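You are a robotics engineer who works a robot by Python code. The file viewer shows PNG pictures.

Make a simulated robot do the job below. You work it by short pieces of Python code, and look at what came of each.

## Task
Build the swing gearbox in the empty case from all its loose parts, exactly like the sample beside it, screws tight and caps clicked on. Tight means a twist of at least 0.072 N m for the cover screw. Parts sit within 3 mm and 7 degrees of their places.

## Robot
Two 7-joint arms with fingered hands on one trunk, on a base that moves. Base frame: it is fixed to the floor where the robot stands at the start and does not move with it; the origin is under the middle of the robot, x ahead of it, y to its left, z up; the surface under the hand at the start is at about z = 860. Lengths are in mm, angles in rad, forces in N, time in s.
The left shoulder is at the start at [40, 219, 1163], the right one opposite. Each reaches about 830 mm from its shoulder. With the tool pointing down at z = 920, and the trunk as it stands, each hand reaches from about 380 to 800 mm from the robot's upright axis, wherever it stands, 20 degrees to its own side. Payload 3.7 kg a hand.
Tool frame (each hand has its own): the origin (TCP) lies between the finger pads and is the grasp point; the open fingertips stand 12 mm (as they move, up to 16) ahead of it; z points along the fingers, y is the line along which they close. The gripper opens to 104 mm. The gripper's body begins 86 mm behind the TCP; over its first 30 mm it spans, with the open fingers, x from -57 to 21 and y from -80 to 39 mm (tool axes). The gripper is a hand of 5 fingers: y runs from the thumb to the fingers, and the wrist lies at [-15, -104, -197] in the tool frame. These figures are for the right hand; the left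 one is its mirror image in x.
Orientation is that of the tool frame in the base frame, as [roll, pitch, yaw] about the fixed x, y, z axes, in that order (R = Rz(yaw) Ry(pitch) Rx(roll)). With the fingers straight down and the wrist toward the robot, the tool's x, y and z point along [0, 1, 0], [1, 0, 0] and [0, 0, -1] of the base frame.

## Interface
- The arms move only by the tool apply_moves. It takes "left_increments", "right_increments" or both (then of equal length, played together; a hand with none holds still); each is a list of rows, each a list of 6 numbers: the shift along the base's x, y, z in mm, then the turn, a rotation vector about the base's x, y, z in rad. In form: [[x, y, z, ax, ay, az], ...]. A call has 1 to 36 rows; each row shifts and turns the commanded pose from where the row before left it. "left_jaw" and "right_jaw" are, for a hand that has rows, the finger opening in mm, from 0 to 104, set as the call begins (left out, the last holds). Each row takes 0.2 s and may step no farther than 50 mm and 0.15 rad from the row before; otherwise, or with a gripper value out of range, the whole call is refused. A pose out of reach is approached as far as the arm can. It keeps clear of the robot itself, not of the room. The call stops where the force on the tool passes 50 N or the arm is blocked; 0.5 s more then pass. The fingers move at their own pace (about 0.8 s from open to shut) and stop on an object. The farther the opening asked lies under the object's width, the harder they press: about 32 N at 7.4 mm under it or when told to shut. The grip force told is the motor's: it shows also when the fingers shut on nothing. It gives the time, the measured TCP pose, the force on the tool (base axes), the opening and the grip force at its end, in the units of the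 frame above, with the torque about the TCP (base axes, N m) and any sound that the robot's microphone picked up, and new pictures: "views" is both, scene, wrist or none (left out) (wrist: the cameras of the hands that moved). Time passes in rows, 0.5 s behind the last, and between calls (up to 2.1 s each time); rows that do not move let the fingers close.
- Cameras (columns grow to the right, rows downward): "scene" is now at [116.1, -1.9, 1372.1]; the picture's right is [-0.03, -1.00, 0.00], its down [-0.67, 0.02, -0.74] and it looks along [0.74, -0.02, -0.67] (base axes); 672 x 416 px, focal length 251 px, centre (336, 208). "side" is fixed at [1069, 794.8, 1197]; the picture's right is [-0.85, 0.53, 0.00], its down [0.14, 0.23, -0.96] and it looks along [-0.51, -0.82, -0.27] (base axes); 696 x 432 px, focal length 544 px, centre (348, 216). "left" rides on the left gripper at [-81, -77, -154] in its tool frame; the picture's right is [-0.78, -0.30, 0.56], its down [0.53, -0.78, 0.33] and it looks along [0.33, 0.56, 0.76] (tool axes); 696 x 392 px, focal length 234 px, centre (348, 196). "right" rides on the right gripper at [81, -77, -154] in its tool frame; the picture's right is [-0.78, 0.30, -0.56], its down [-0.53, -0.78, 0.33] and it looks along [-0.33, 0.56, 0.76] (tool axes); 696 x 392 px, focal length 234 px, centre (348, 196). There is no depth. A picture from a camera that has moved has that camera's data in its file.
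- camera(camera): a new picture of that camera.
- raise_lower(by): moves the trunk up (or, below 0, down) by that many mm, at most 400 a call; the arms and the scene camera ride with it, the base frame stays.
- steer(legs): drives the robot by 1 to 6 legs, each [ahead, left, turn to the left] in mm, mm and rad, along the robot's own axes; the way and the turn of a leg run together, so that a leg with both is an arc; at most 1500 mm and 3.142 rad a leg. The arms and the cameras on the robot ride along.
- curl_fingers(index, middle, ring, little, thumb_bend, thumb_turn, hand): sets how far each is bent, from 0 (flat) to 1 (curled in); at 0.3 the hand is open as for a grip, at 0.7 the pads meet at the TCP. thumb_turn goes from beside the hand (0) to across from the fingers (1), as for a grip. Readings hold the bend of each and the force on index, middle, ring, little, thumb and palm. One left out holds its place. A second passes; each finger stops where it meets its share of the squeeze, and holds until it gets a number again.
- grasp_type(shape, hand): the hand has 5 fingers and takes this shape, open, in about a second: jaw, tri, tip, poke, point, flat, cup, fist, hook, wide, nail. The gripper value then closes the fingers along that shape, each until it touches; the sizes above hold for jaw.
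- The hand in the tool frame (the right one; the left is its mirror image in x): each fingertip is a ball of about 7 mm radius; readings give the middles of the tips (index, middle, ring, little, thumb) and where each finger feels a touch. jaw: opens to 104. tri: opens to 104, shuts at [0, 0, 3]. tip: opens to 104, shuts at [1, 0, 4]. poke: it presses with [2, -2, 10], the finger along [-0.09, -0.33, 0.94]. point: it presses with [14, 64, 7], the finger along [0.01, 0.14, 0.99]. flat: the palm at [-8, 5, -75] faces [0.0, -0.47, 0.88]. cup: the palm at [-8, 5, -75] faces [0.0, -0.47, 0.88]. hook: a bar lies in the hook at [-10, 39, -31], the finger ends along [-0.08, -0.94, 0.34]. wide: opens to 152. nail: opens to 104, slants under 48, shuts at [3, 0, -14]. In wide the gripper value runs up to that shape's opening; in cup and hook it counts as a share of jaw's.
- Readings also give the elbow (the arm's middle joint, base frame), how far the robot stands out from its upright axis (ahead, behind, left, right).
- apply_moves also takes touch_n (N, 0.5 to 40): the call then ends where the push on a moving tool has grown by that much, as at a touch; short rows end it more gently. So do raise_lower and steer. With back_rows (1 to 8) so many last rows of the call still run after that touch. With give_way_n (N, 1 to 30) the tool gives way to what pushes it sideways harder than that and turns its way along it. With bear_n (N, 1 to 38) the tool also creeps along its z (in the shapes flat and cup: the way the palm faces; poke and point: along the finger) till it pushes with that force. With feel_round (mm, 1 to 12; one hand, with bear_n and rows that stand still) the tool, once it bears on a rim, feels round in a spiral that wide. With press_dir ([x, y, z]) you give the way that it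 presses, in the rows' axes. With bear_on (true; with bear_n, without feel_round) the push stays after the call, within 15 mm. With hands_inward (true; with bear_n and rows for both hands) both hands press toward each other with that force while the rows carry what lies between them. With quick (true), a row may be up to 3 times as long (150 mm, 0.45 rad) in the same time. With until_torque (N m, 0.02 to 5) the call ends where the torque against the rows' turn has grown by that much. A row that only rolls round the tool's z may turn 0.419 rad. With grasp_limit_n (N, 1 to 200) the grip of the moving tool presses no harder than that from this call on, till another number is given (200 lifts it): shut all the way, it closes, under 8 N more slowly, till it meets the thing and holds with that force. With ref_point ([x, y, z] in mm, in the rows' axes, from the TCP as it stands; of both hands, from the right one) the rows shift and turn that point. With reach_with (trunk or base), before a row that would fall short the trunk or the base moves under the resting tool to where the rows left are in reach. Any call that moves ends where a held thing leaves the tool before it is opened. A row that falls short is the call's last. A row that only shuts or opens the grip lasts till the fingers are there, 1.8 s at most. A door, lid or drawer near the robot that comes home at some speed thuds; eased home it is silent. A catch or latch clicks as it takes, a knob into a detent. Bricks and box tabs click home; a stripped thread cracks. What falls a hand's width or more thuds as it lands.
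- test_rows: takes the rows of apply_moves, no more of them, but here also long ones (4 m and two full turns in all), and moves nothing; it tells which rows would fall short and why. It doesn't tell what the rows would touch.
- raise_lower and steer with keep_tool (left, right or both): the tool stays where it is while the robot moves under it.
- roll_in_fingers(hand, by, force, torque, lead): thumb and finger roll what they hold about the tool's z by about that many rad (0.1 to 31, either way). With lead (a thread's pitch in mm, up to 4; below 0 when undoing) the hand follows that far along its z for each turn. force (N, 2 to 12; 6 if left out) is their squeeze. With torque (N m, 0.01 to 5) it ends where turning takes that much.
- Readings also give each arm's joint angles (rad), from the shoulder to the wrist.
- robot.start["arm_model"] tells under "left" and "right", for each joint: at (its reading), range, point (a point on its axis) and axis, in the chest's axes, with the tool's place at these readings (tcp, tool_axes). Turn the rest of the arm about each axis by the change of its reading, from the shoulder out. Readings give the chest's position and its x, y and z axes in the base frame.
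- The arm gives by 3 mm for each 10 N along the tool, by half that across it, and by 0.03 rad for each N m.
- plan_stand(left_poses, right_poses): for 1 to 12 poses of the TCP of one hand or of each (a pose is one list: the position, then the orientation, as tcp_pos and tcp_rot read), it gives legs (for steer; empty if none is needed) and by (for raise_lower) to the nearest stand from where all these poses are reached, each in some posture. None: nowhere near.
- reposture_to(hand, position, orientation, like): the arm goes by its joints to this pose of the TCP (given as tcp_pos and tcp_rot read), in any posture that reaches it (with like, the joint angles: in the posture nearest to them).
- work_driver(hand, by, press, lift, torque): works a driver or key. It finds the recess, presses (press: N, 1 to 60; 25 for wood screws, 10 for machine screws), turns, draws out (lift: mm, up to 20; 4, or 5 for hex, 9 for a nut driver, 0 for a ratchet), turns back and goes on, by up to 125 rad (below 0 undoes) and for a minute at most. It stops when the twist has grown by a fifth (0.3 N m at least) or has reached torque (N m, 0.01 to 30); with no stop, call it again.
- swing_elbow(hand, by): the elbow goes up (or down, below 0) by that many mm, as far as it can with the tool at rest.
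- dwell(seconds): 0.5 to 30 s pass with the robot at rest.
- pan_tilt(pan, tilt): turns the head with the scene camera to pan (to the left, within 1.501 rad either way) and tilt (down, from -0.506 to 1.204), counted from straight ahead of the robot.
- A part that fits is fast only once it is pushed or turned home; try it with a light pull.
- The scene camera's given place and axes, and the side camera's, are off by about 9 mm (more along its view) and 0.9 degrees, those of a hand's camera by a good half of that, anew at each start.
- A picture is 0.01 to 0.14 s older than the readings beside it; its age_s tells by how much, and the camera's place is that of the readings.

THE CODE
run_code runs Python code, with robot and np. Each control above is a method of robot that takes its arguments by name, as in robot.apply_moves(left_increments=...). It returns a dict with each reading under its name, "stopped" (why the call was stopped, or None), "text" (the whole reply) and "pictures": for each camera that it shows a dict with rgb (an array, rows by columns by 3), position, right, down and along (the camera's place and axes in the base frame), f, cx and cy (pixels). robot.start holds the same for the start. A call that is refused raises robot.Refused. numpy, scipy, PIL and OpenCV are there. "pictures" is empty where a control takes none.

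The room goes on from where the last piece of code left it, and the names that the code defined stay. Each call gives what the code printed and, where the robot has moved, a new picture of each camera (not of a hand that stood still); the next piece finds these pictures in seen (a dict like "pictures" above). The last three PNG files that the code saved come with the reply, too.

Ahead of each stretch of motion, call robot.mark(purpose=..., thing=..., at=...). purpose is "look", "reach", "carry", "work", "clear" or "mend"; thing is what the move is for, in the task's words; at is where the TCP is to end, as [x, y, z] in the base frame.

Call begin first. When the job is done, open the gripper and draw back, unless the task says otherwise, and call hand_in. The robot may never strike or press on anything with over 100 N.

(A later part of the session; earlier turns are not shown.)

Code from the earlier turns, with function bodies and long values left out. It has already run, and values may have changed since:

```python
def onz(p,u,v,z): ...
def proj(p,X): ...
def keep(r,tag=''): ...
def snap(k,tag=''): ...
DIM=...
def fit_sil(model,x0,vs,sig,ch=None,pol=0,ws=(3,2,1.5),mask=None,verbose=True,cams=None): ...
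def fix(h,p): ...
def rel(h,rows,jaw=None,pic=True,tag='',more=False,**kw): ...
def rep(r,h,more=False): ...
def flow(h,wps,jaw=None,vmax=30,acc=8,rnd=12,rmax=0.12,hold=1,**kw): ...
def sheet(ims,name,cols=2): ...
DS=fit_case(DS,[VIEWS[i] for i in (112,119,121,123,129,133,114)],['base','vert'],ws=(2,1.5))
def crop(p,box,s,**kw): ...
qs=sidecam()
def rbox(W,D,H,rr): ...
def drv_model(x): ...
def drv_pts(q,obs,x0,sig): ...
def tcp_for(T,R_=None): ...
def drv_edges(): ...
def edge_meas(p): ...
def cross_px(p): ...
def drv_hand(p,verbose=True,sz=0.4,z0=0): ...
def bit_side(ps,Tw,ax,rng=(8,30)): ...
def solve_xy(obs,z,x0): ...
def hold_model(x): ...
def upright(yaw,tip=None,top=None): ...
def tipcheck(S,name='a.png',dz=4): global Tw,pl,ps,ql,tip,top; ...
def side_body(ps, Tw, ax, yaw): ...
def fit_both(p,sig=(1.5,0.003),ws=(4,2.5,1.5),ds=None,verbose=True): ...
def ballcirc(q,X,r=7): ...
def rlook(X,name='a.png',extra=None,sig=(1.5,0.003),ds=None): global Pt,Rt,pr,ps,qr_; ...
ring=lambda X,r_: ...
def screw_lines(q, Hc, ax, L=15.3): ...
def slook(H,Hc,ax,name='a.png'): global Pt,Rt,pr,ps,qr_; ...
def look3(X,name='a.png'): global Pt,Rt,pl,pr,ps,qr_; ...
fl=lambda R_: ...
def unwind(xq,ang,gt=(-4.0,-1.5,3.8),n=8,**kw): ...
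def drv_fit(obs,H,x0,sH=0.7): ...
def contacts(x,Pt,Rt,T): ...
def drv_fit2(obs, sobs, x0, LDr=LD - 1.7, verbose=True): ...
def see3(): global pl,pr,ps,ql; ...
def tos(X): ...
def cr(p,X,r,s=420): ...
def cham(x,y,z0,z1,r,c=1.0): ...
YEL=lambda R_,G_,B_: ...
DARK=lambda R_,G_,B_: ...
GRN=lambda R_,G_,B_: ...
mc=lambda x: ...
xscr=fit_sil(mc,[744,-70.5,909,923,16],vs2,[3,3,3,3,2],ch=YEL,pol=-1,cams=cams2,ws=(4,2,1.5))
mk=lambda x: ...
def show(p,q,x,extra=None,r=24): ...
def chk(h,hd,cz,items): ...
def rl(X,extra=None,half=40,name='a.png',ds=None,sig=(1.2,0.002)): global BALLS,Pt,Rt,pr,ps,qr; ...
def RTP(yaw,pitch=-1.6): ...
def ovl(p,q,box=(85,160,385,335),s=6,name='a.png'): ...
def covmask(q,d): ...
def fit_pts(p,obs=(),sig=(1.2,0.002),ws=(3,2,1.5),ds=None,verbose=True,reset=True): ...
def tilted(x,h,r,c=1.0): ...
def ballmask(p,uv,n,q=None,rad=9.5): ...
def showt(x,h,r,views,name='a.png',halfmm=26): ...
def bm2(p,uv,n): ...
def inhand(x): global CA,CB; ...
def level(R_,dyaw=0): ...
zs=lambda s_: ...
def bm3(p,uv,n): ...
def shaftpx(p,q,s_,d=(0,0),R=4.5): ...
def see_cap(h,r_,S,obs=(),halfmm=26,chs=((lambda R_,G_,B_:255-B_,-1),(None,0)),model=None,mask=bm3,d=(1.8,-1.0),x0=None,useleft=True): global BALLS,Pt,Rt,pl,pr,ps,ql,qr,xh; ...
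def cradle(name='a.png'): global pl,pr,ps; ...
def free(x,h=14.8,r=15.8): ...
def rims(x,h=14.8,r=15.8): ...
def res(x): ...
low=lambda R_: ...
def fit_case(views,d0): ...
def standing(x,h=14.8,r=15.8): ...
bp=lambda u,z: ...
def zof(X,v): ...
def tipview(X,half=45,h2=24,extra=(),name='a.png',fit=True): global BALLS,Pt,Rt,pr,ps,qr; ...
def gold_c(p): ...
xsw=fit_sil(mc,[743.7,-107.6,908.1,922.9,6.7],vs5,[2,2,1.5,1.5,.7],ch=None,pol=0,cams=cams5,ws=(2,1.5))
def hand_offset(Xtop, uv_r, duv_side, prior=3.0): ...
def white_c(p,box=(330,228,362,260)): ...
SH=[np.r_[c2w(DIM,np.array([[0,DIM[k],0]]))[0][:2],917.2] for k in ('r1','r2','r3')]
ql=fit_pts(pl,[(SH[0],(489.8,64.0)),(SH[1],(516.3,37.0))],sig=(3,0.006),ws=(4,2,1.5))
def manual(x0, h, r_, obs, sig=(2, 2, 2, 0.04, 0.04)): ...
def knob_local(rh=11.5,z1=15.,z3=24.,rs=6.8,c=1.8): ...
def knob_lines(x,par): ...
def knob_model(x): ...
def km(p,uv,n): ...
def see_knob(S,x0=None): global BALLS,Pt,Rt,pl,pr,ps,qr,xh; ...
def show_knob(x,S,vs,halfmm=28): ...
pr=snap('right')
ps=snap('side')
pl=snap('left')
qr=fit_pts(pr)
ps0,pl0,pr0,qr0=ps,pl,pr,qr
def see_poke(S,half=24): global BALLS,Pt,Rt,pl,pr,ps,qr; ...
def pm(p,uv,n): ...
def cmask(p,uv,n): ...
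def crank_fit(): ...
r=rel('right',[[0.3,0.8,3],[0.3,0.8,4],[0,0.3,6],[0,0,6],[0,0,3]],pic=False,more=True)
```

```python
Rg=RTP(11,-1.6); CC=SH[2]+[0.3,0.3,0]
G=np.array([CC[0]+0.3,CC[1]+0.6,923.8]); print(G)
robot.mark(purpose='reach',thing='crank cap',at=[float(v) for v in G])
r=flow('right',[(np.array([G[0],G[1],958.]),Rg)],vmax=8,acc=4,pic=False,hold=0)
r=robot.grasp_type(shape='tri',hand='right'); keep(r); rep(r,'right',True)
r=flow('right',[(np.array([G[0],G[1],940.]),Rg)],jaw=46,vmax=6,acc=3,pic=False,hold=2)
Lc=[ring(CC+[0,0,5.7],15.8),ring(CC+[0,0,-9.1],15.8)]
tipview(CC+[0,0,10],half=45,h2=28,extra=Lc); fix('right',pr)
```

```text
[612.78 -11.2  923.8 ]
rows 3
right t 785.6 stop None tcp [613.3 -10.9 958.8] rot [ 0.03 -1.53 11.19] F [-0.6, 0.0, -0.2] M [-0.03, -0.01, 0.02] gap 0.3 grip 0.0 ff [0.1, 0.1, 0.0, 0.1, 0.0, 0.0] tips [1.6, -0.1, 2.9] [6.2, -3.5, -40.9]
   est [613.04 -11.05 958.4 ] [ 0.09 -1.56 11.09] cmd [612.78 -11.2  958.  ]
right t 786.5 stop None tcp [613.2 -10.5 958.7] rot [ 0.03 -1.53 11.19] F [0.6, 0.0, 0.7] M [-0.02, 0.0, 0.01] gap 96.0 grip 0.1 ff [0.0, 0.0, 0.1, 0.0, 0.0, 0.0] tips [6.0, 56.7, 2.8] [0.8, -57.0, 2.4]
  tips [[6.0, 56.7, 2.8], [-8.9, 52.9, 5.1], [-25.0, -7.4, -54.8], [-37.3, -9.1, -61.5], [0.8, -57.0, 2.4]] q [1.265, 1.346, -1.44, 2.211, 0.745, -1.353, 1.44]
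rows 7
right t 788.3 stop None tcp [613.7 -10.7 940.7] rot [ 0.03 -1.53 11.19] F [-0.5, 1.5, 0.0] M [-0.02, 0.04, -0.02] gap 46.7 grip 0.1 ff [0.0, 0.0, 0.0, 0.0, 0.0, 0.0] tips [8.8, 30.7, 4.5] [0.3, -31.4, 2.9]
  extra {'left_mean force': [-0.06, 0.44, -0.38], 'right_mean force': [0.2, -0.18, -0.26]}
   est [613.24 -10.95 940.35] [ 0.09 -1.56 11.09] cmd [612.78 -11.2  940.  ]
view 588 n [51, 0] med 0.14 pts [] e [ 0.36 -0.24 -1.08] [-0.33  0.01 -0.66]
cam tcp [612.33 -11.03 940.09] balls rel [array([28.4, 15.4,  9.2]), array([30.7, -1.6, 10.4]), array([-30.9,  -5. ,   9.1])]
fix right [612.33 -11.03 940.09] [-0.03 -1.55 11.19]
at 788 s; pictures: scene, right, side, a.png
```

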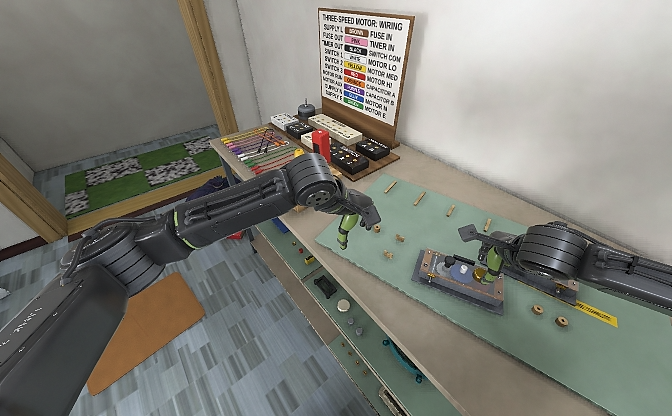

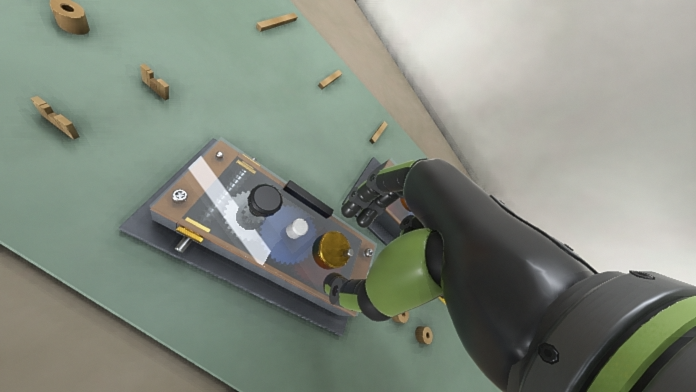

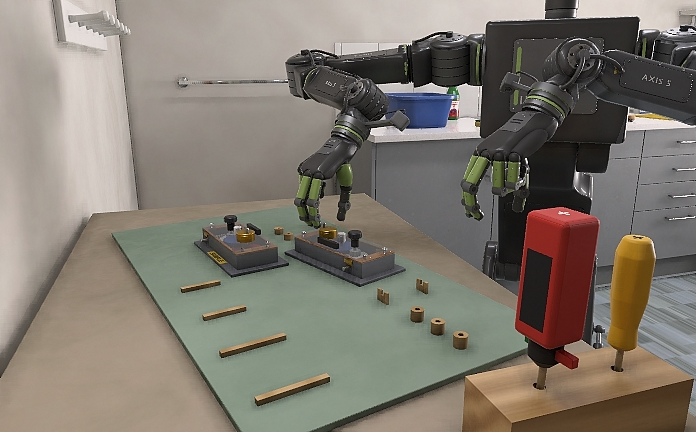

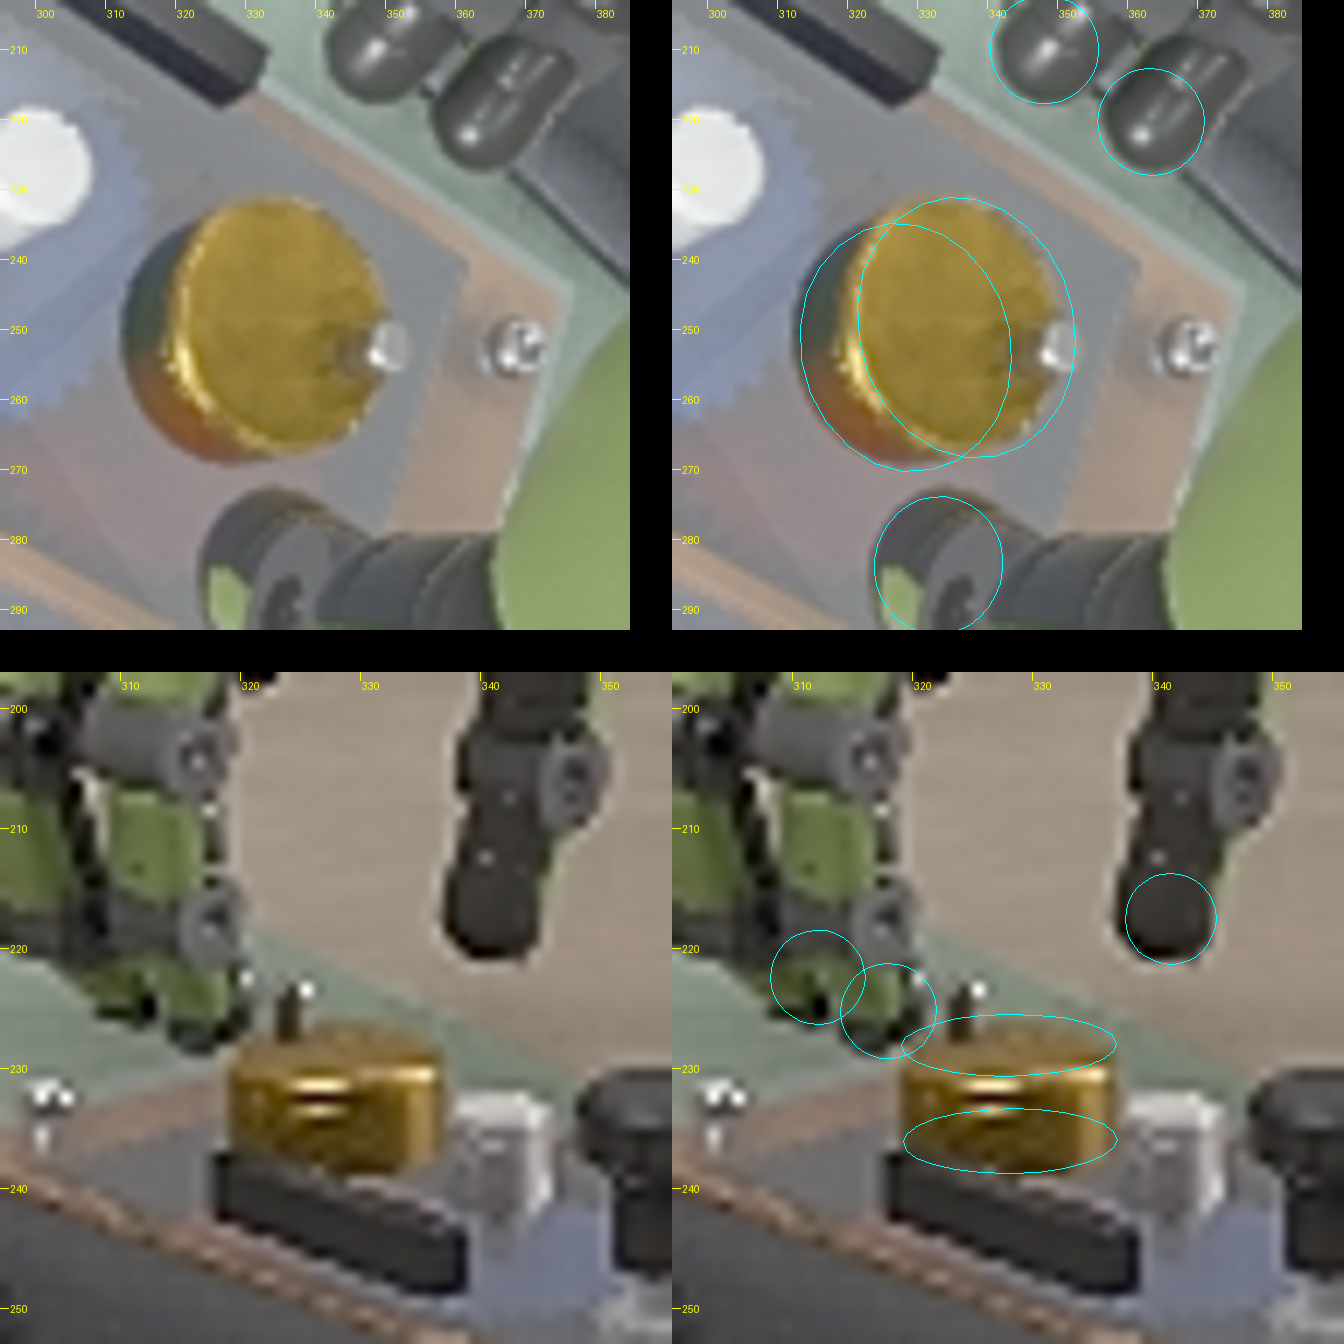

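```python
pl=snap('left')
def cm2(p,uv,n):
    m=np.zeros(len(uv),bool)
    if p['cam']=='right': m=(np.linalg.norm(uv-[350,252.5],axis=1)<5.5)
    if p['cam']=='side': m=((n[:,1]>0.3)&(n[:,0]<0.05))|((n[:,1]<-0.3)&(uv[:,0]<327))
    return m
for ch,pol in ((None,0),(lambda R_,G_,B_:np.clip(128+(R_+G_)/2-B_,0,255),-1)):
    x=fit_sil(lambda x:tilted(x,14.8,x[5],0.9),np.r_[SH[2]+[0,0,-9],0,0,15.6],[pr,ps,pl],[2,2,2,.08,.08,.4],ch=ch,pol=pol,cams=[qr,qs,ql],ws=(2,1.5),mask=cm2,verbose=False); print(x[:3]-SH[2],np.degrees(x[3:5]),x[5])
xc=x
x=fit_sil(lambda x:tilted(np.r_[x[:2],908.1,0,0],14.8,x[2],0.9),np.r_[SH[2][:2],15.6],[pr],[2,2,.4],ch=None,pol=0,cams=[qr],ws=(2,1.5),mask=cm2,verbose=False); print('right only',x[:2]-SH[2][:2],x[2])
C=x[:2]
for zt in (929.5,930.5,931.5):
    X=onz(qr,349.9,252.4,zt); d=X[:2]-C; print(zt,d,np.linalg.norm(d),np.degrees(np.arctan2(d[1],d[0])),proj(qs,X))
xw=fit_sil(lambda x:tilted(np.r_[x[:3],0,0],14.8,x[3],0.9),np.r_[SH[1]+[0,0,-9],6.9],[pr,ps,pl],[2,2,2,.4],ch=None,pol=0,cams=[qr,qs,ql],ws=(2,1.5),verbose=False); print('white',xw[:3]-SH[1],xw[3])
xk3=fit_sil(knob_model,np.r_[SH[0]+[0,0,-9],0,0],[pr,ps,pl],[2,2,2,.03,.03],ch=None,pol=0,cams=[qr,qs,ql],ws=(2,1.5),verbose=False); print('knob',xk3[:3]-SH[0],np.degrees(xk3[3:]))
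sheet([crop(pr,(245,175,385,295),9,gamma=0.7)],'a.png',1)
```

```text
[-0.6   2.   -9.16] [4.11 3.45] 15.384561836021401
[-0.13  1.53 -9.56] [3.61 3.93] 15.269562475611794
right only [-0.29  1.77] 15.369155917200992
929.5 [ 2.5  -9.87] 10.17821183105148 -75.77794089049932 [[324.76 223.52]]
930.5 [ 1.93 -9.4 ] 9.591842293912007 -78.39950339579208 [[325.17 222.99]]
931.5 [ 1.36 -8.93] 9.028135906631874 -81.35530120631176 [[325.57 222.46]]
white [-0.56  1.11 -8.25] 6.712943647031956
knob [-0.2   0.68 -8.49] [-0.04 -0.23]
at 788 s; pictures: a.png
```

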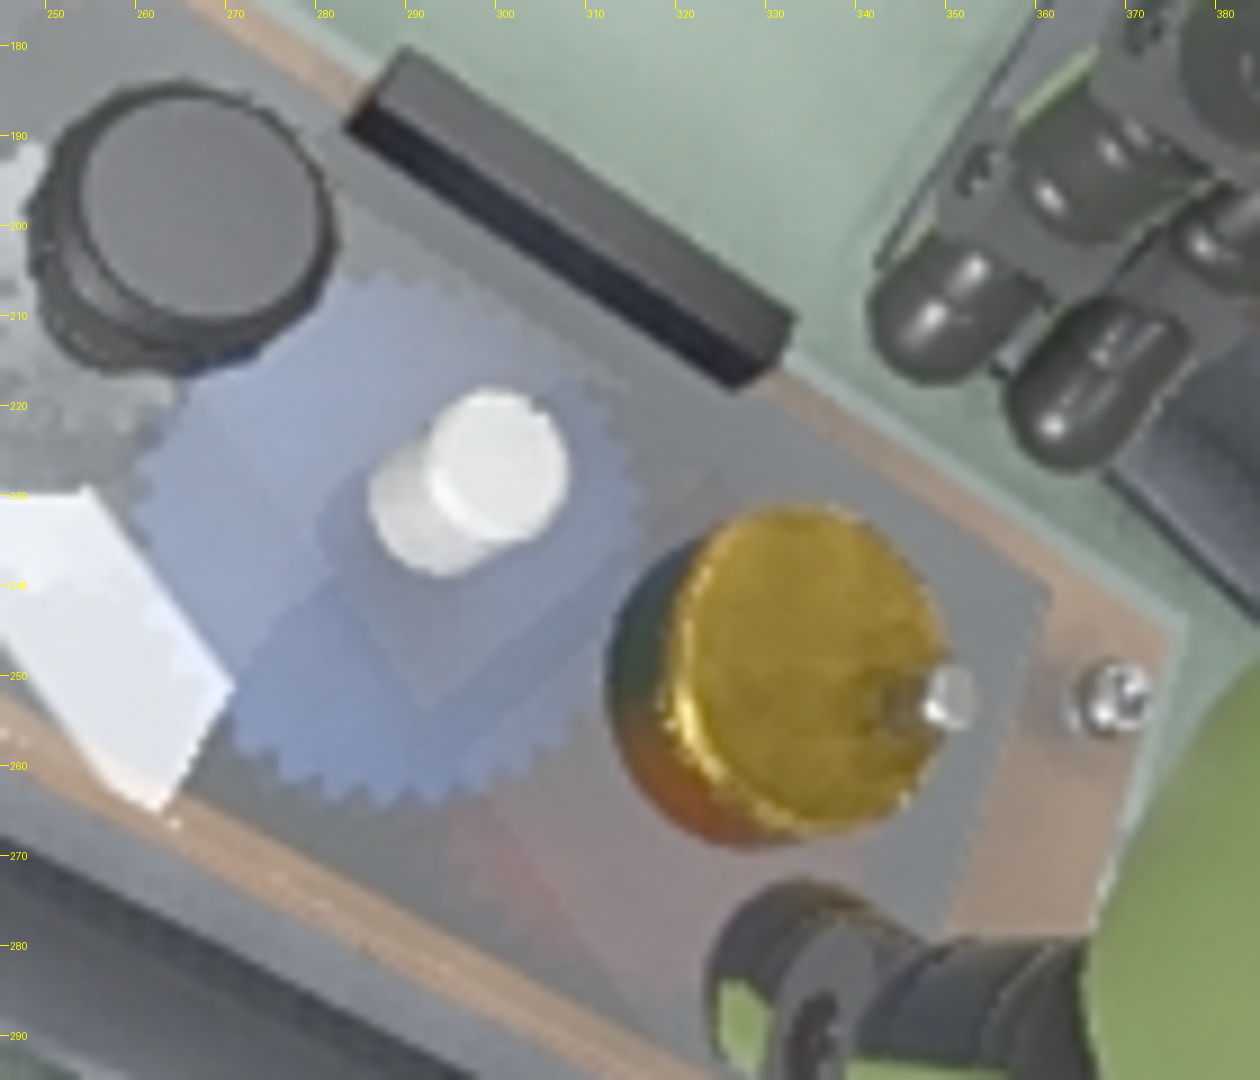

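```python
Rg=RTP(0,-1.6); G=np.array([C[0]+0.5,C[1]+0.2,923.0])
robot.mark(purpose='reach',thing='crank cap',at=[float(v) for v in G])
r=flow('right',[(G+[0,0,8],Rg),(G,Rg)],jaw=42,vmax=5,acc=2.5,rnd=2,rmax=0.07,pic=False,touch_n=3)
Lc=[ring([C[0],C[1],922.9],15.4),ring([C[0],C[1],908.1],15.4)]
tipview(CC+[0,0,2],half=40,h2=26,extra=Lc); fix('right',pr)
```

```text
rows 7
right t 789.9 stop None tcp [612.3  -9.3 923.3] rot [ 0.29 -1.52 -0.11] F [-0.3, 0.9, 1.0] M [-0.04, 0.01, 0.0] gap 40.8 grip 0.0 ff [0.0, 0.0, 0.1, 0.0, 0.1, 0.0] tips [8.6, 28.4, 3.9] [0.0, -29.3, 2.7]
   est [612.34  -9.71 923.15] [ 0.14 -1.56 -0.05] cmd [612.39 -10.12 923.  ]
view 591 n [42, 7] med 0.16 pts [] e [0.37 0.46 0.55] [ 0.28 -0.26 -2.17]
cam tcp [612.25 -10.57 924.92] balls rel [array([28.3,  9.7,  2.6]), array([27.9, -7.7,  2.7]), array([-29.4,   1.4,   2.2])]
fix right [612.25 -10.57 924.92] [ 0.23 -1.52 -0.26]
at 790 s; pictures: scene, right, side, a.png
```

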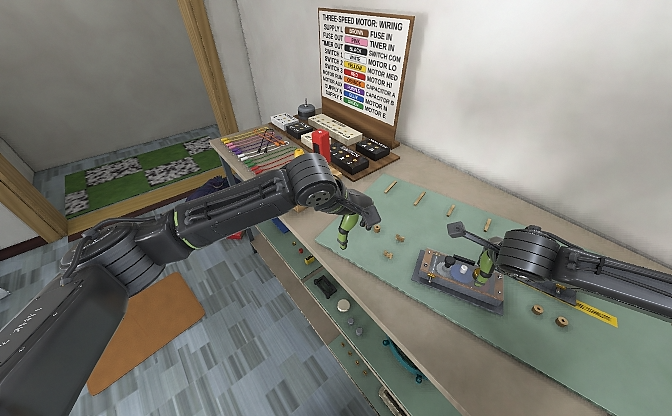

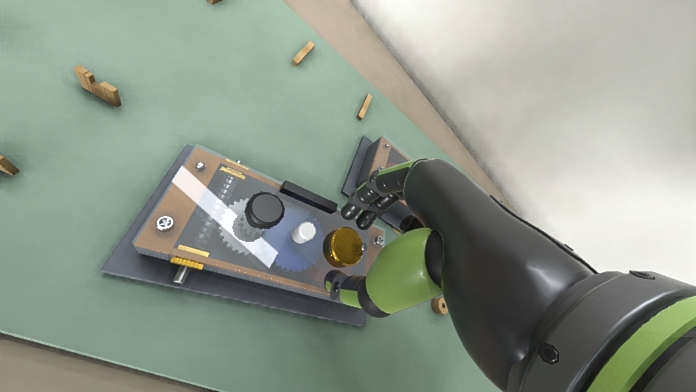

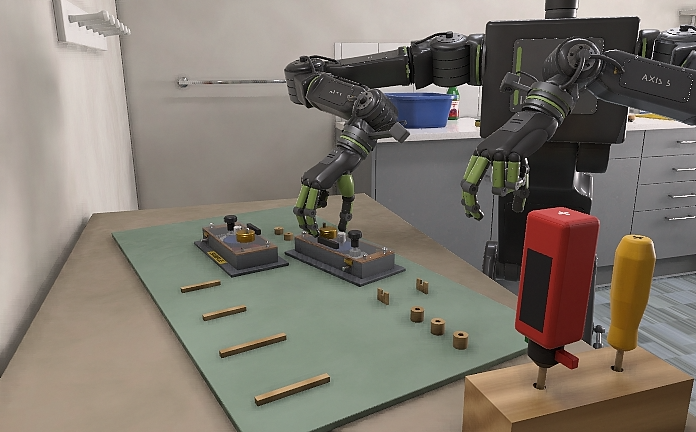

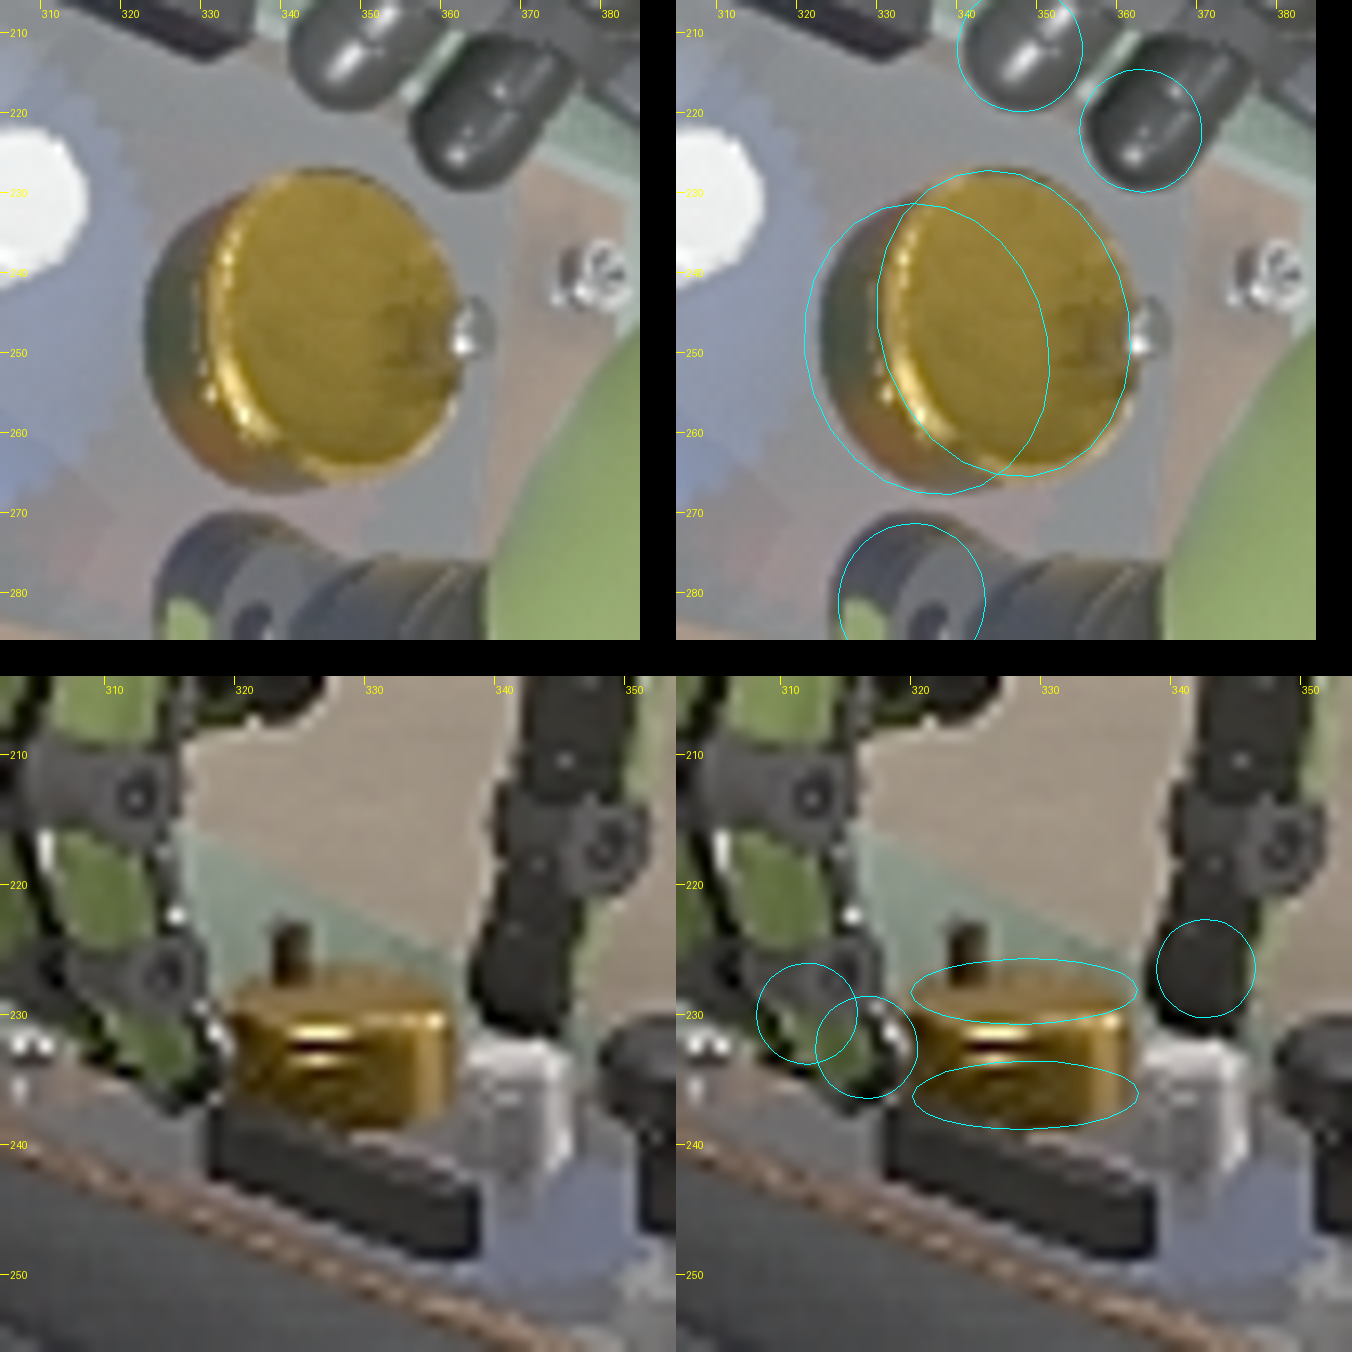

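```python
psA,plA=snap('side'),snap('left')
r=rel('right',[[0,0,0]]*2,jaw=0,pic=False,grasp_limit_n=7,more=True)
robot.mark(purpose='work',thing='crank cap',at=[612.3,-10.5,925])
r=rel('right',[[0,0,0.6]]*6,pic=False,touch_n=2,more=True)
ps,pl=snap('side'),snap('left')
sheet([crop(psA,(300,210,372,262),12,gamma=0.7),crop(ps,(300,210,372,262),12,gamma=0.7),crop(plA,(465,0,585,80),7,gamma=0.7),crop(pl,(465,0,585,80),7,gamma=0.7)],'a.png',2)
```

```text
right t 791.6 stop None tcp [612.2  -9.2 923.6] rot [ 0.29 -1.52 -0.11] F [-0.8, 0.0, -0.2] M [0.01, -0.01, 0.01] gap 26.9 grip 7.3 ff [2.8, 2.9, 0.1, 0.0, 6.2, 0.0] tips [9.1, 18.8, 4.3] [0.4, -20.8, 3.2]
  tips [[9.1, 18.8, 4.3], [-8.2, 20.2, 3.0], [-23.9, -7.2, -62.2], [-36.8, -7.8, -67.9], [0.4, -20.8, 3.2]] q [1.183, 1.255, -1.461, 2.171, 0.644, -1.464, 1.681]
  extra {'left_mean force': [-0.04, 0.07, 0.12], 'right_mean force': [-0.26, 0.13, 0.31], 'right_touch': [[7.2, 14.1, 4.7], [-7.7, 15.3, 2.9], None, None, [1.4, -16.7, 2.7]]}
   est [612.22  -9.88 924.26] [ 0.26 -1.52 -0.18] cmd [612.25 -10.57 924.92]
right t 793.4 stop stopped in row 6 (right hand): the force on the tool changed by as much as was asked; the commanded pose now lies on the row's line, as far along as the tool got tcp [613.2  -8.8 925.3] rot [ 0.28 -1.64 -0.11] F [-0.3, 0.1, 0.4] M [-0.02, -0.01, -0.02] gap 26.5 grip 6.6 ff [2.6, 3.2, 0.0, 0.0, 6.1, 0.0] tips [9.1, 18.8, 4.3] [-0.8, -21.5, 3.4]
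  tips [[9.1, 18.8, 4.3], [-8.2, 18.6, 2.6], [-25.5, -4.9, -65.5], [-36.6, -5.3, -70.7], [-0.8, -21.5, 3.4]] q [1.183, 1.255, -1.459, 2.173, 0.644, -1.466, 1.679]
  extra {'right_touch': [[7.1, 14.3, 3.9], [-7.0, 14.6, 4.1], None, None, [0.9, -15.9, 3.6]], 'stopped in row 6 (right hand)': "the force on the tool changed by as much as was asked; the commanded pose now lies on the row's line, as far along as the tool got"}
   est [613.2  -8.8 925.3] [ 0.28 -1.64 -0.11] cmd [612.22  -9.88 927.86]
at 793 s; pictures: scene, right, side, a.png
```

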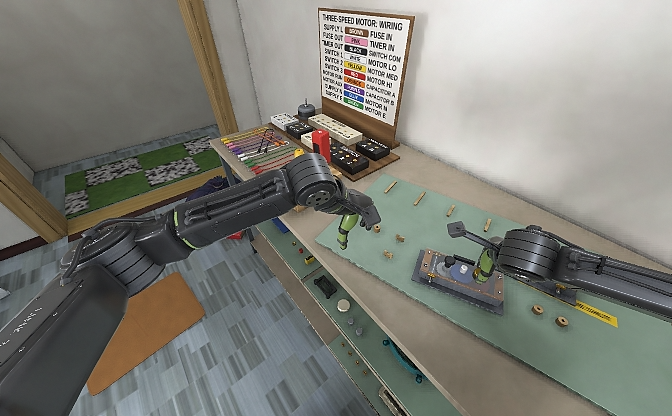

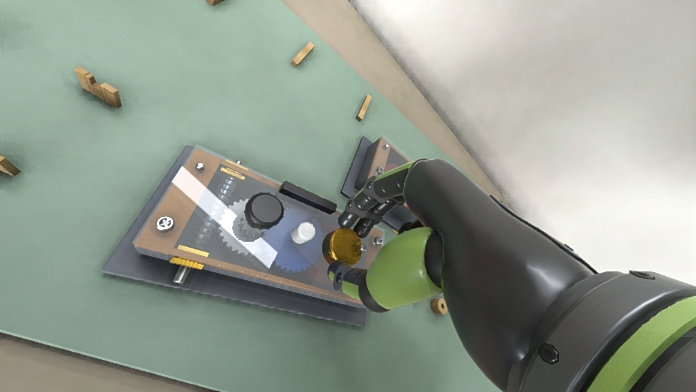

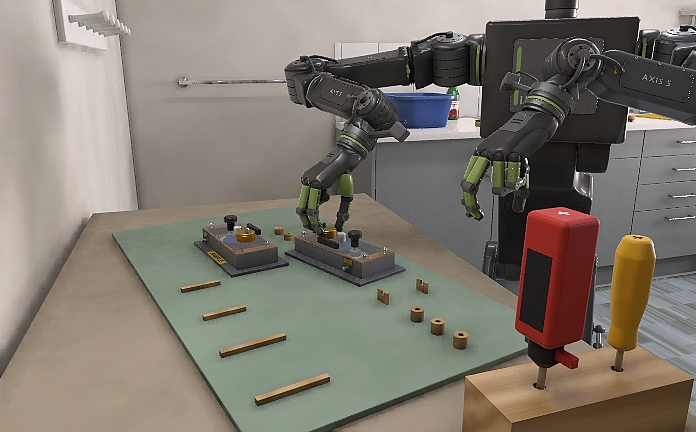

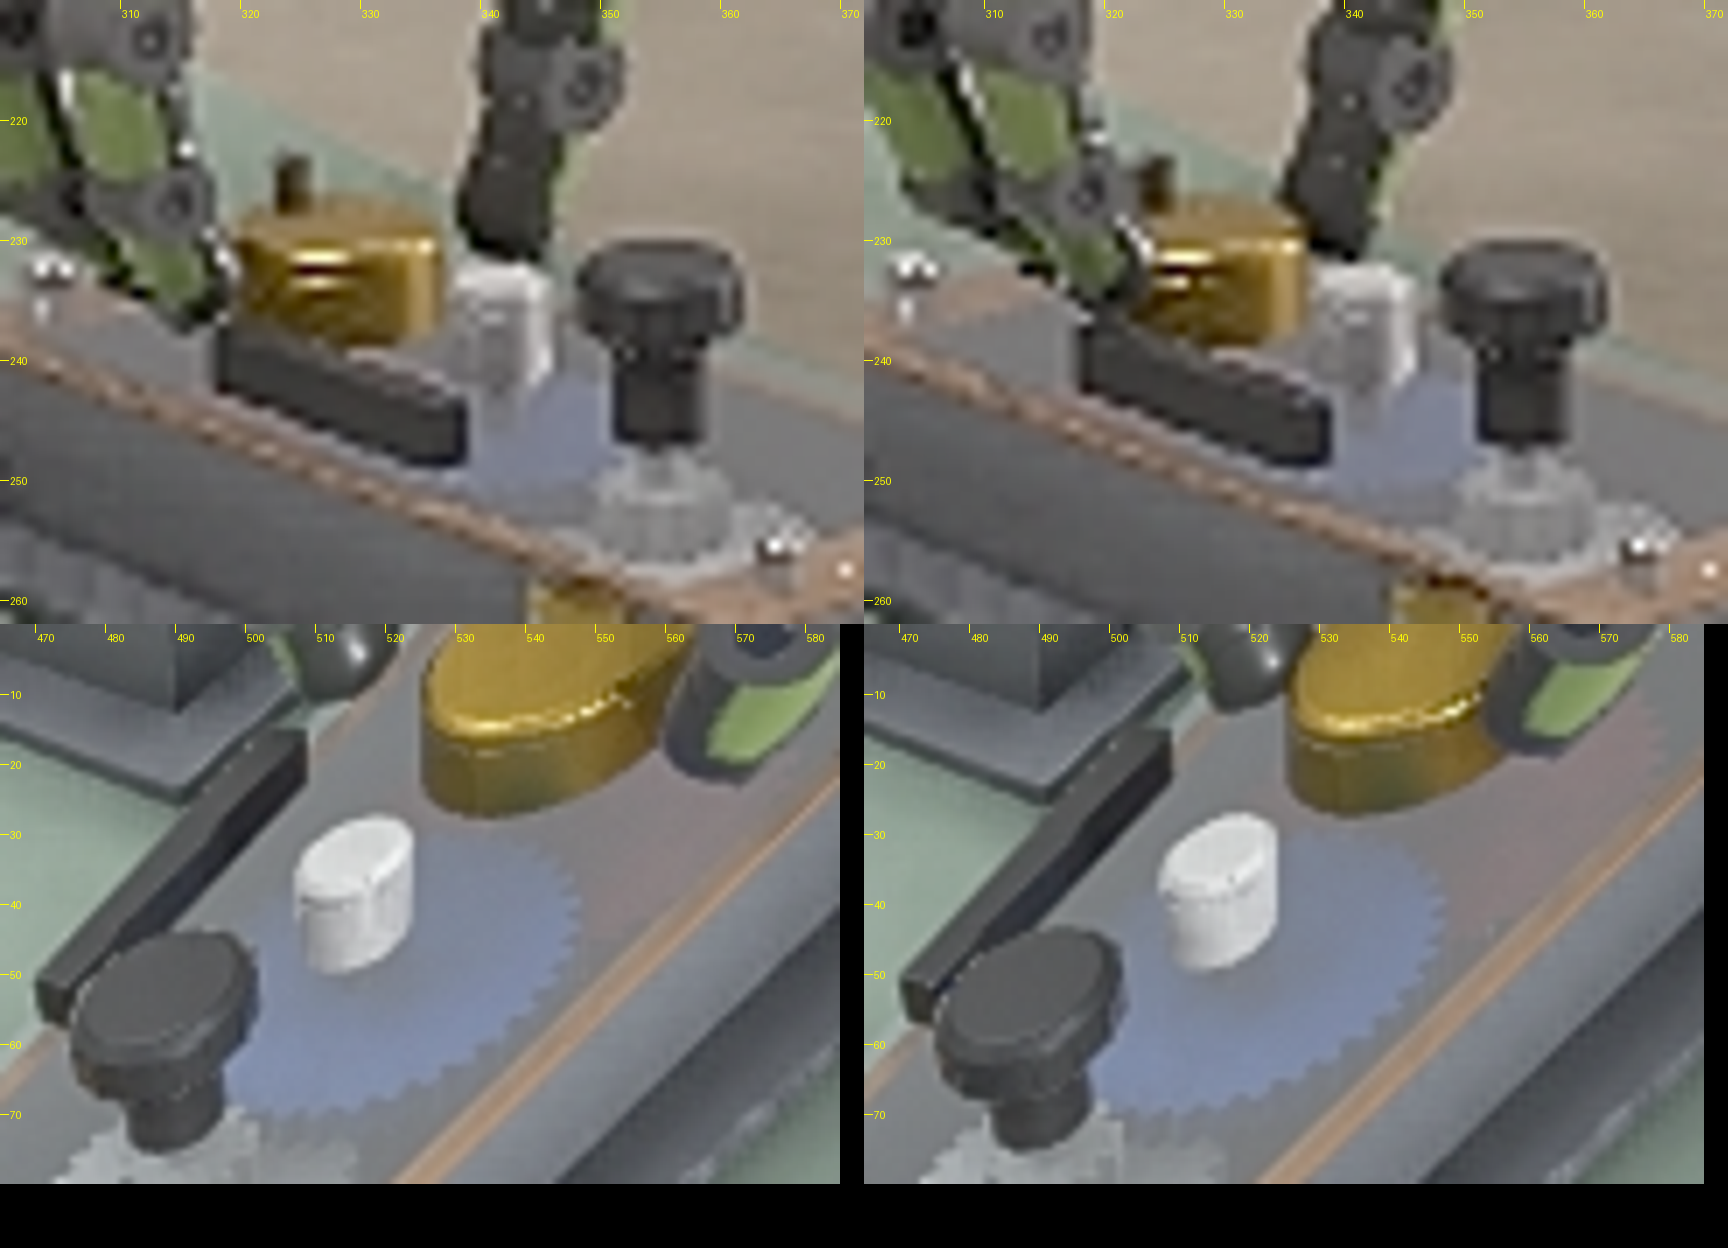

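```python
r=rel('right',[[0,0,0.6]]*7+[[0,0,0]]*2,pic=False,touch_n=5,more=True)
ps,pl=snap('side'),snap('left')
sheet([crop(psA,(280,210,410,290),7,gamma=0.7),crop(ps,(280,210,410,290),7,gamma=0.7),crop(plA,(465,0,585,80),7,gamma=0.7),crop(pl,(465,0,585,80),7,gamma=0.7)],'a.png',2)
```

```text
right t 795.7 stop None tcp [612.9  -9.4 928.4] rot [ 0.34 -1.52 -0.11] F [-2.1, -0.3, 2.1] M [0.01, 0.08, 0.02] gap 23.4 grip 5.4 ff [0.6, 1.3, 0.0, 0.0, 3.2, 0.0] tips [9.3, 15.7, 3.9] [-0.3, -17.9, 1.8]
  tips [[9.3, 15.7, 3.9], [-9.0, 16.9, 3.1], [-25.1, -5.0, -63.0], [-37.2, -6.9, -68.0], [-0.3, -17.9, 1.8]] q [1.192, 1.258, -1.45, 2.175, 0.66, -1.473, 1.67]
  extra {'left_mean force': [0.0, -0.08, 0.26], 'right_mean force': [-1.56, -0.42, 1.8], 'right_touch': [[6.8, 12.3, 8.2], [-5.0, 15.5, 9.6], None, None, [0.5, -15.7, 6.3]]}
   est [613.05  -9.1  928.95] [ 0.31 -1.58 -0.11] cmd [613.2  -8.8 929.5]
at 796 s; pictures: scene, right, side, a.png
```

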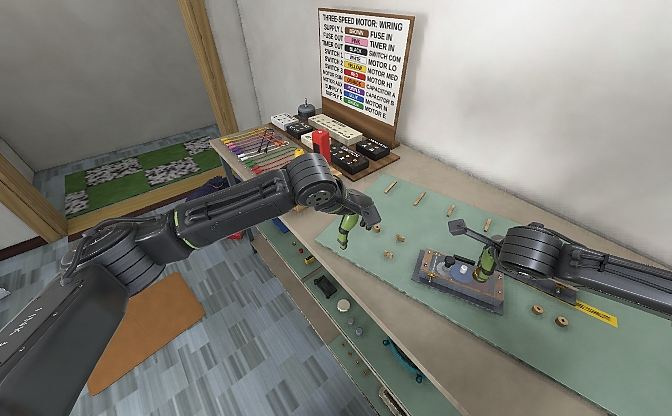

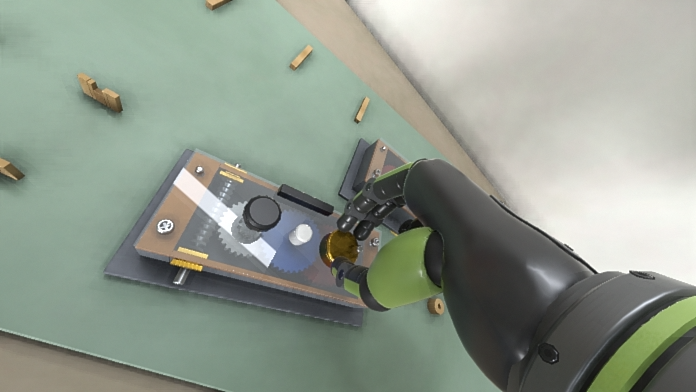

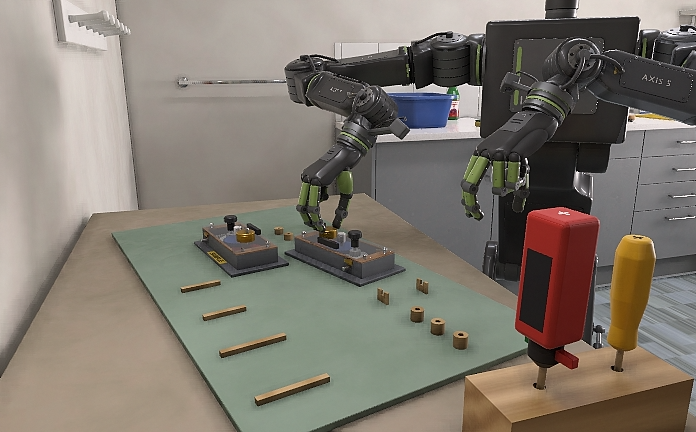

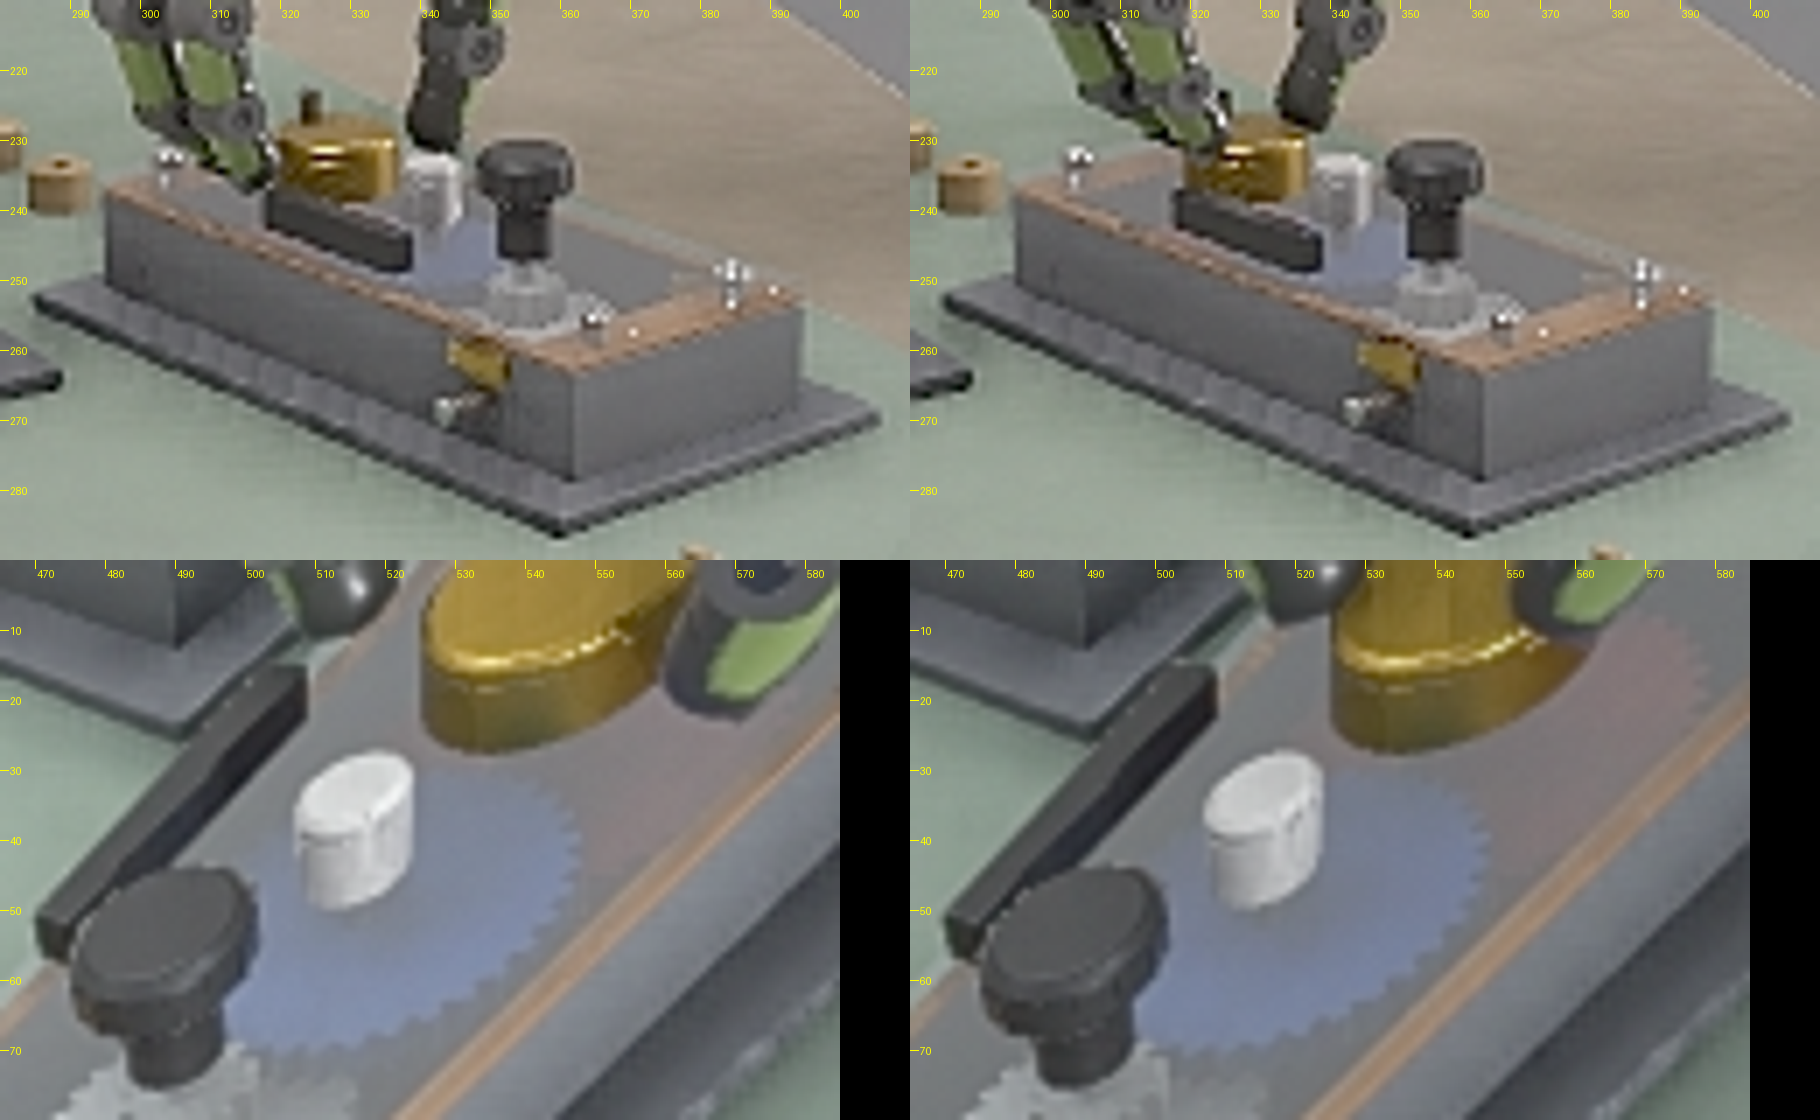

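```python
robot.mark(purpose='reach',thing='crank cap',at=[612.3,-10.5,922.3])
r=rel('right',[[0,0,0],[0,0,-0.5],[-0.2,-0.2,-2],[-0.2,-0.2,-2.2],[0,0,-1.5],[0,0,0]],jaw=37,pic=False,touch_n=4,more=True)
tipview(CC+[0,0,2],half=40,h2=26,extra=Lc+[ring([C[0],C[1],906.7],22)]); fix('right',pr)
```

```text
right t 797.7 stop None tcp [612.8 -10.3 923.3] rot [ 0.23 -1.52 -0.11] F [-0.5, 0.2, 0.1] M [-0.01, 0.03, 0.02] gap 37.6 grip 0.0 ff [0.0, 0.0, 0.0, 0.0, 0.0, 0.0] tips [8.7, 25.1, 4.9] [-0.6, -27.4, 2.8]
  tips [[8.7, 25.1, 4.9], [-8.7, 24.8, 4.8], [-25.0, -7.6, -56.5], [-36.2, -7.9, -62.4], [-0.6, -27.4, 2.8]] q [1.176, 1.257, -1.457, 2.171, 0.642, -1.463, 1.679]
   est [612.72  -9.9  923.02] [ 0.27 -1.55 -0.11] cmd [612.65  -9.5  922.75]
view 599 n [42, 7] med 0.19 pts [] e [ 0.36 -0.31  0.76] [-0.28 -0.44 -2.02]
cam tcp [612.42 -11.53 923.66] balls rel [array([25.2,  8.9,  0.3]), array([24.8, -8.5,  0.3]), array([-27.4,  -0.2,   0.9])]
fix right [612.42 -11.53 923.66] [ 0.34 -1.58 -0.25]
at 798 s; pictures: scene, right, side, a.png
```

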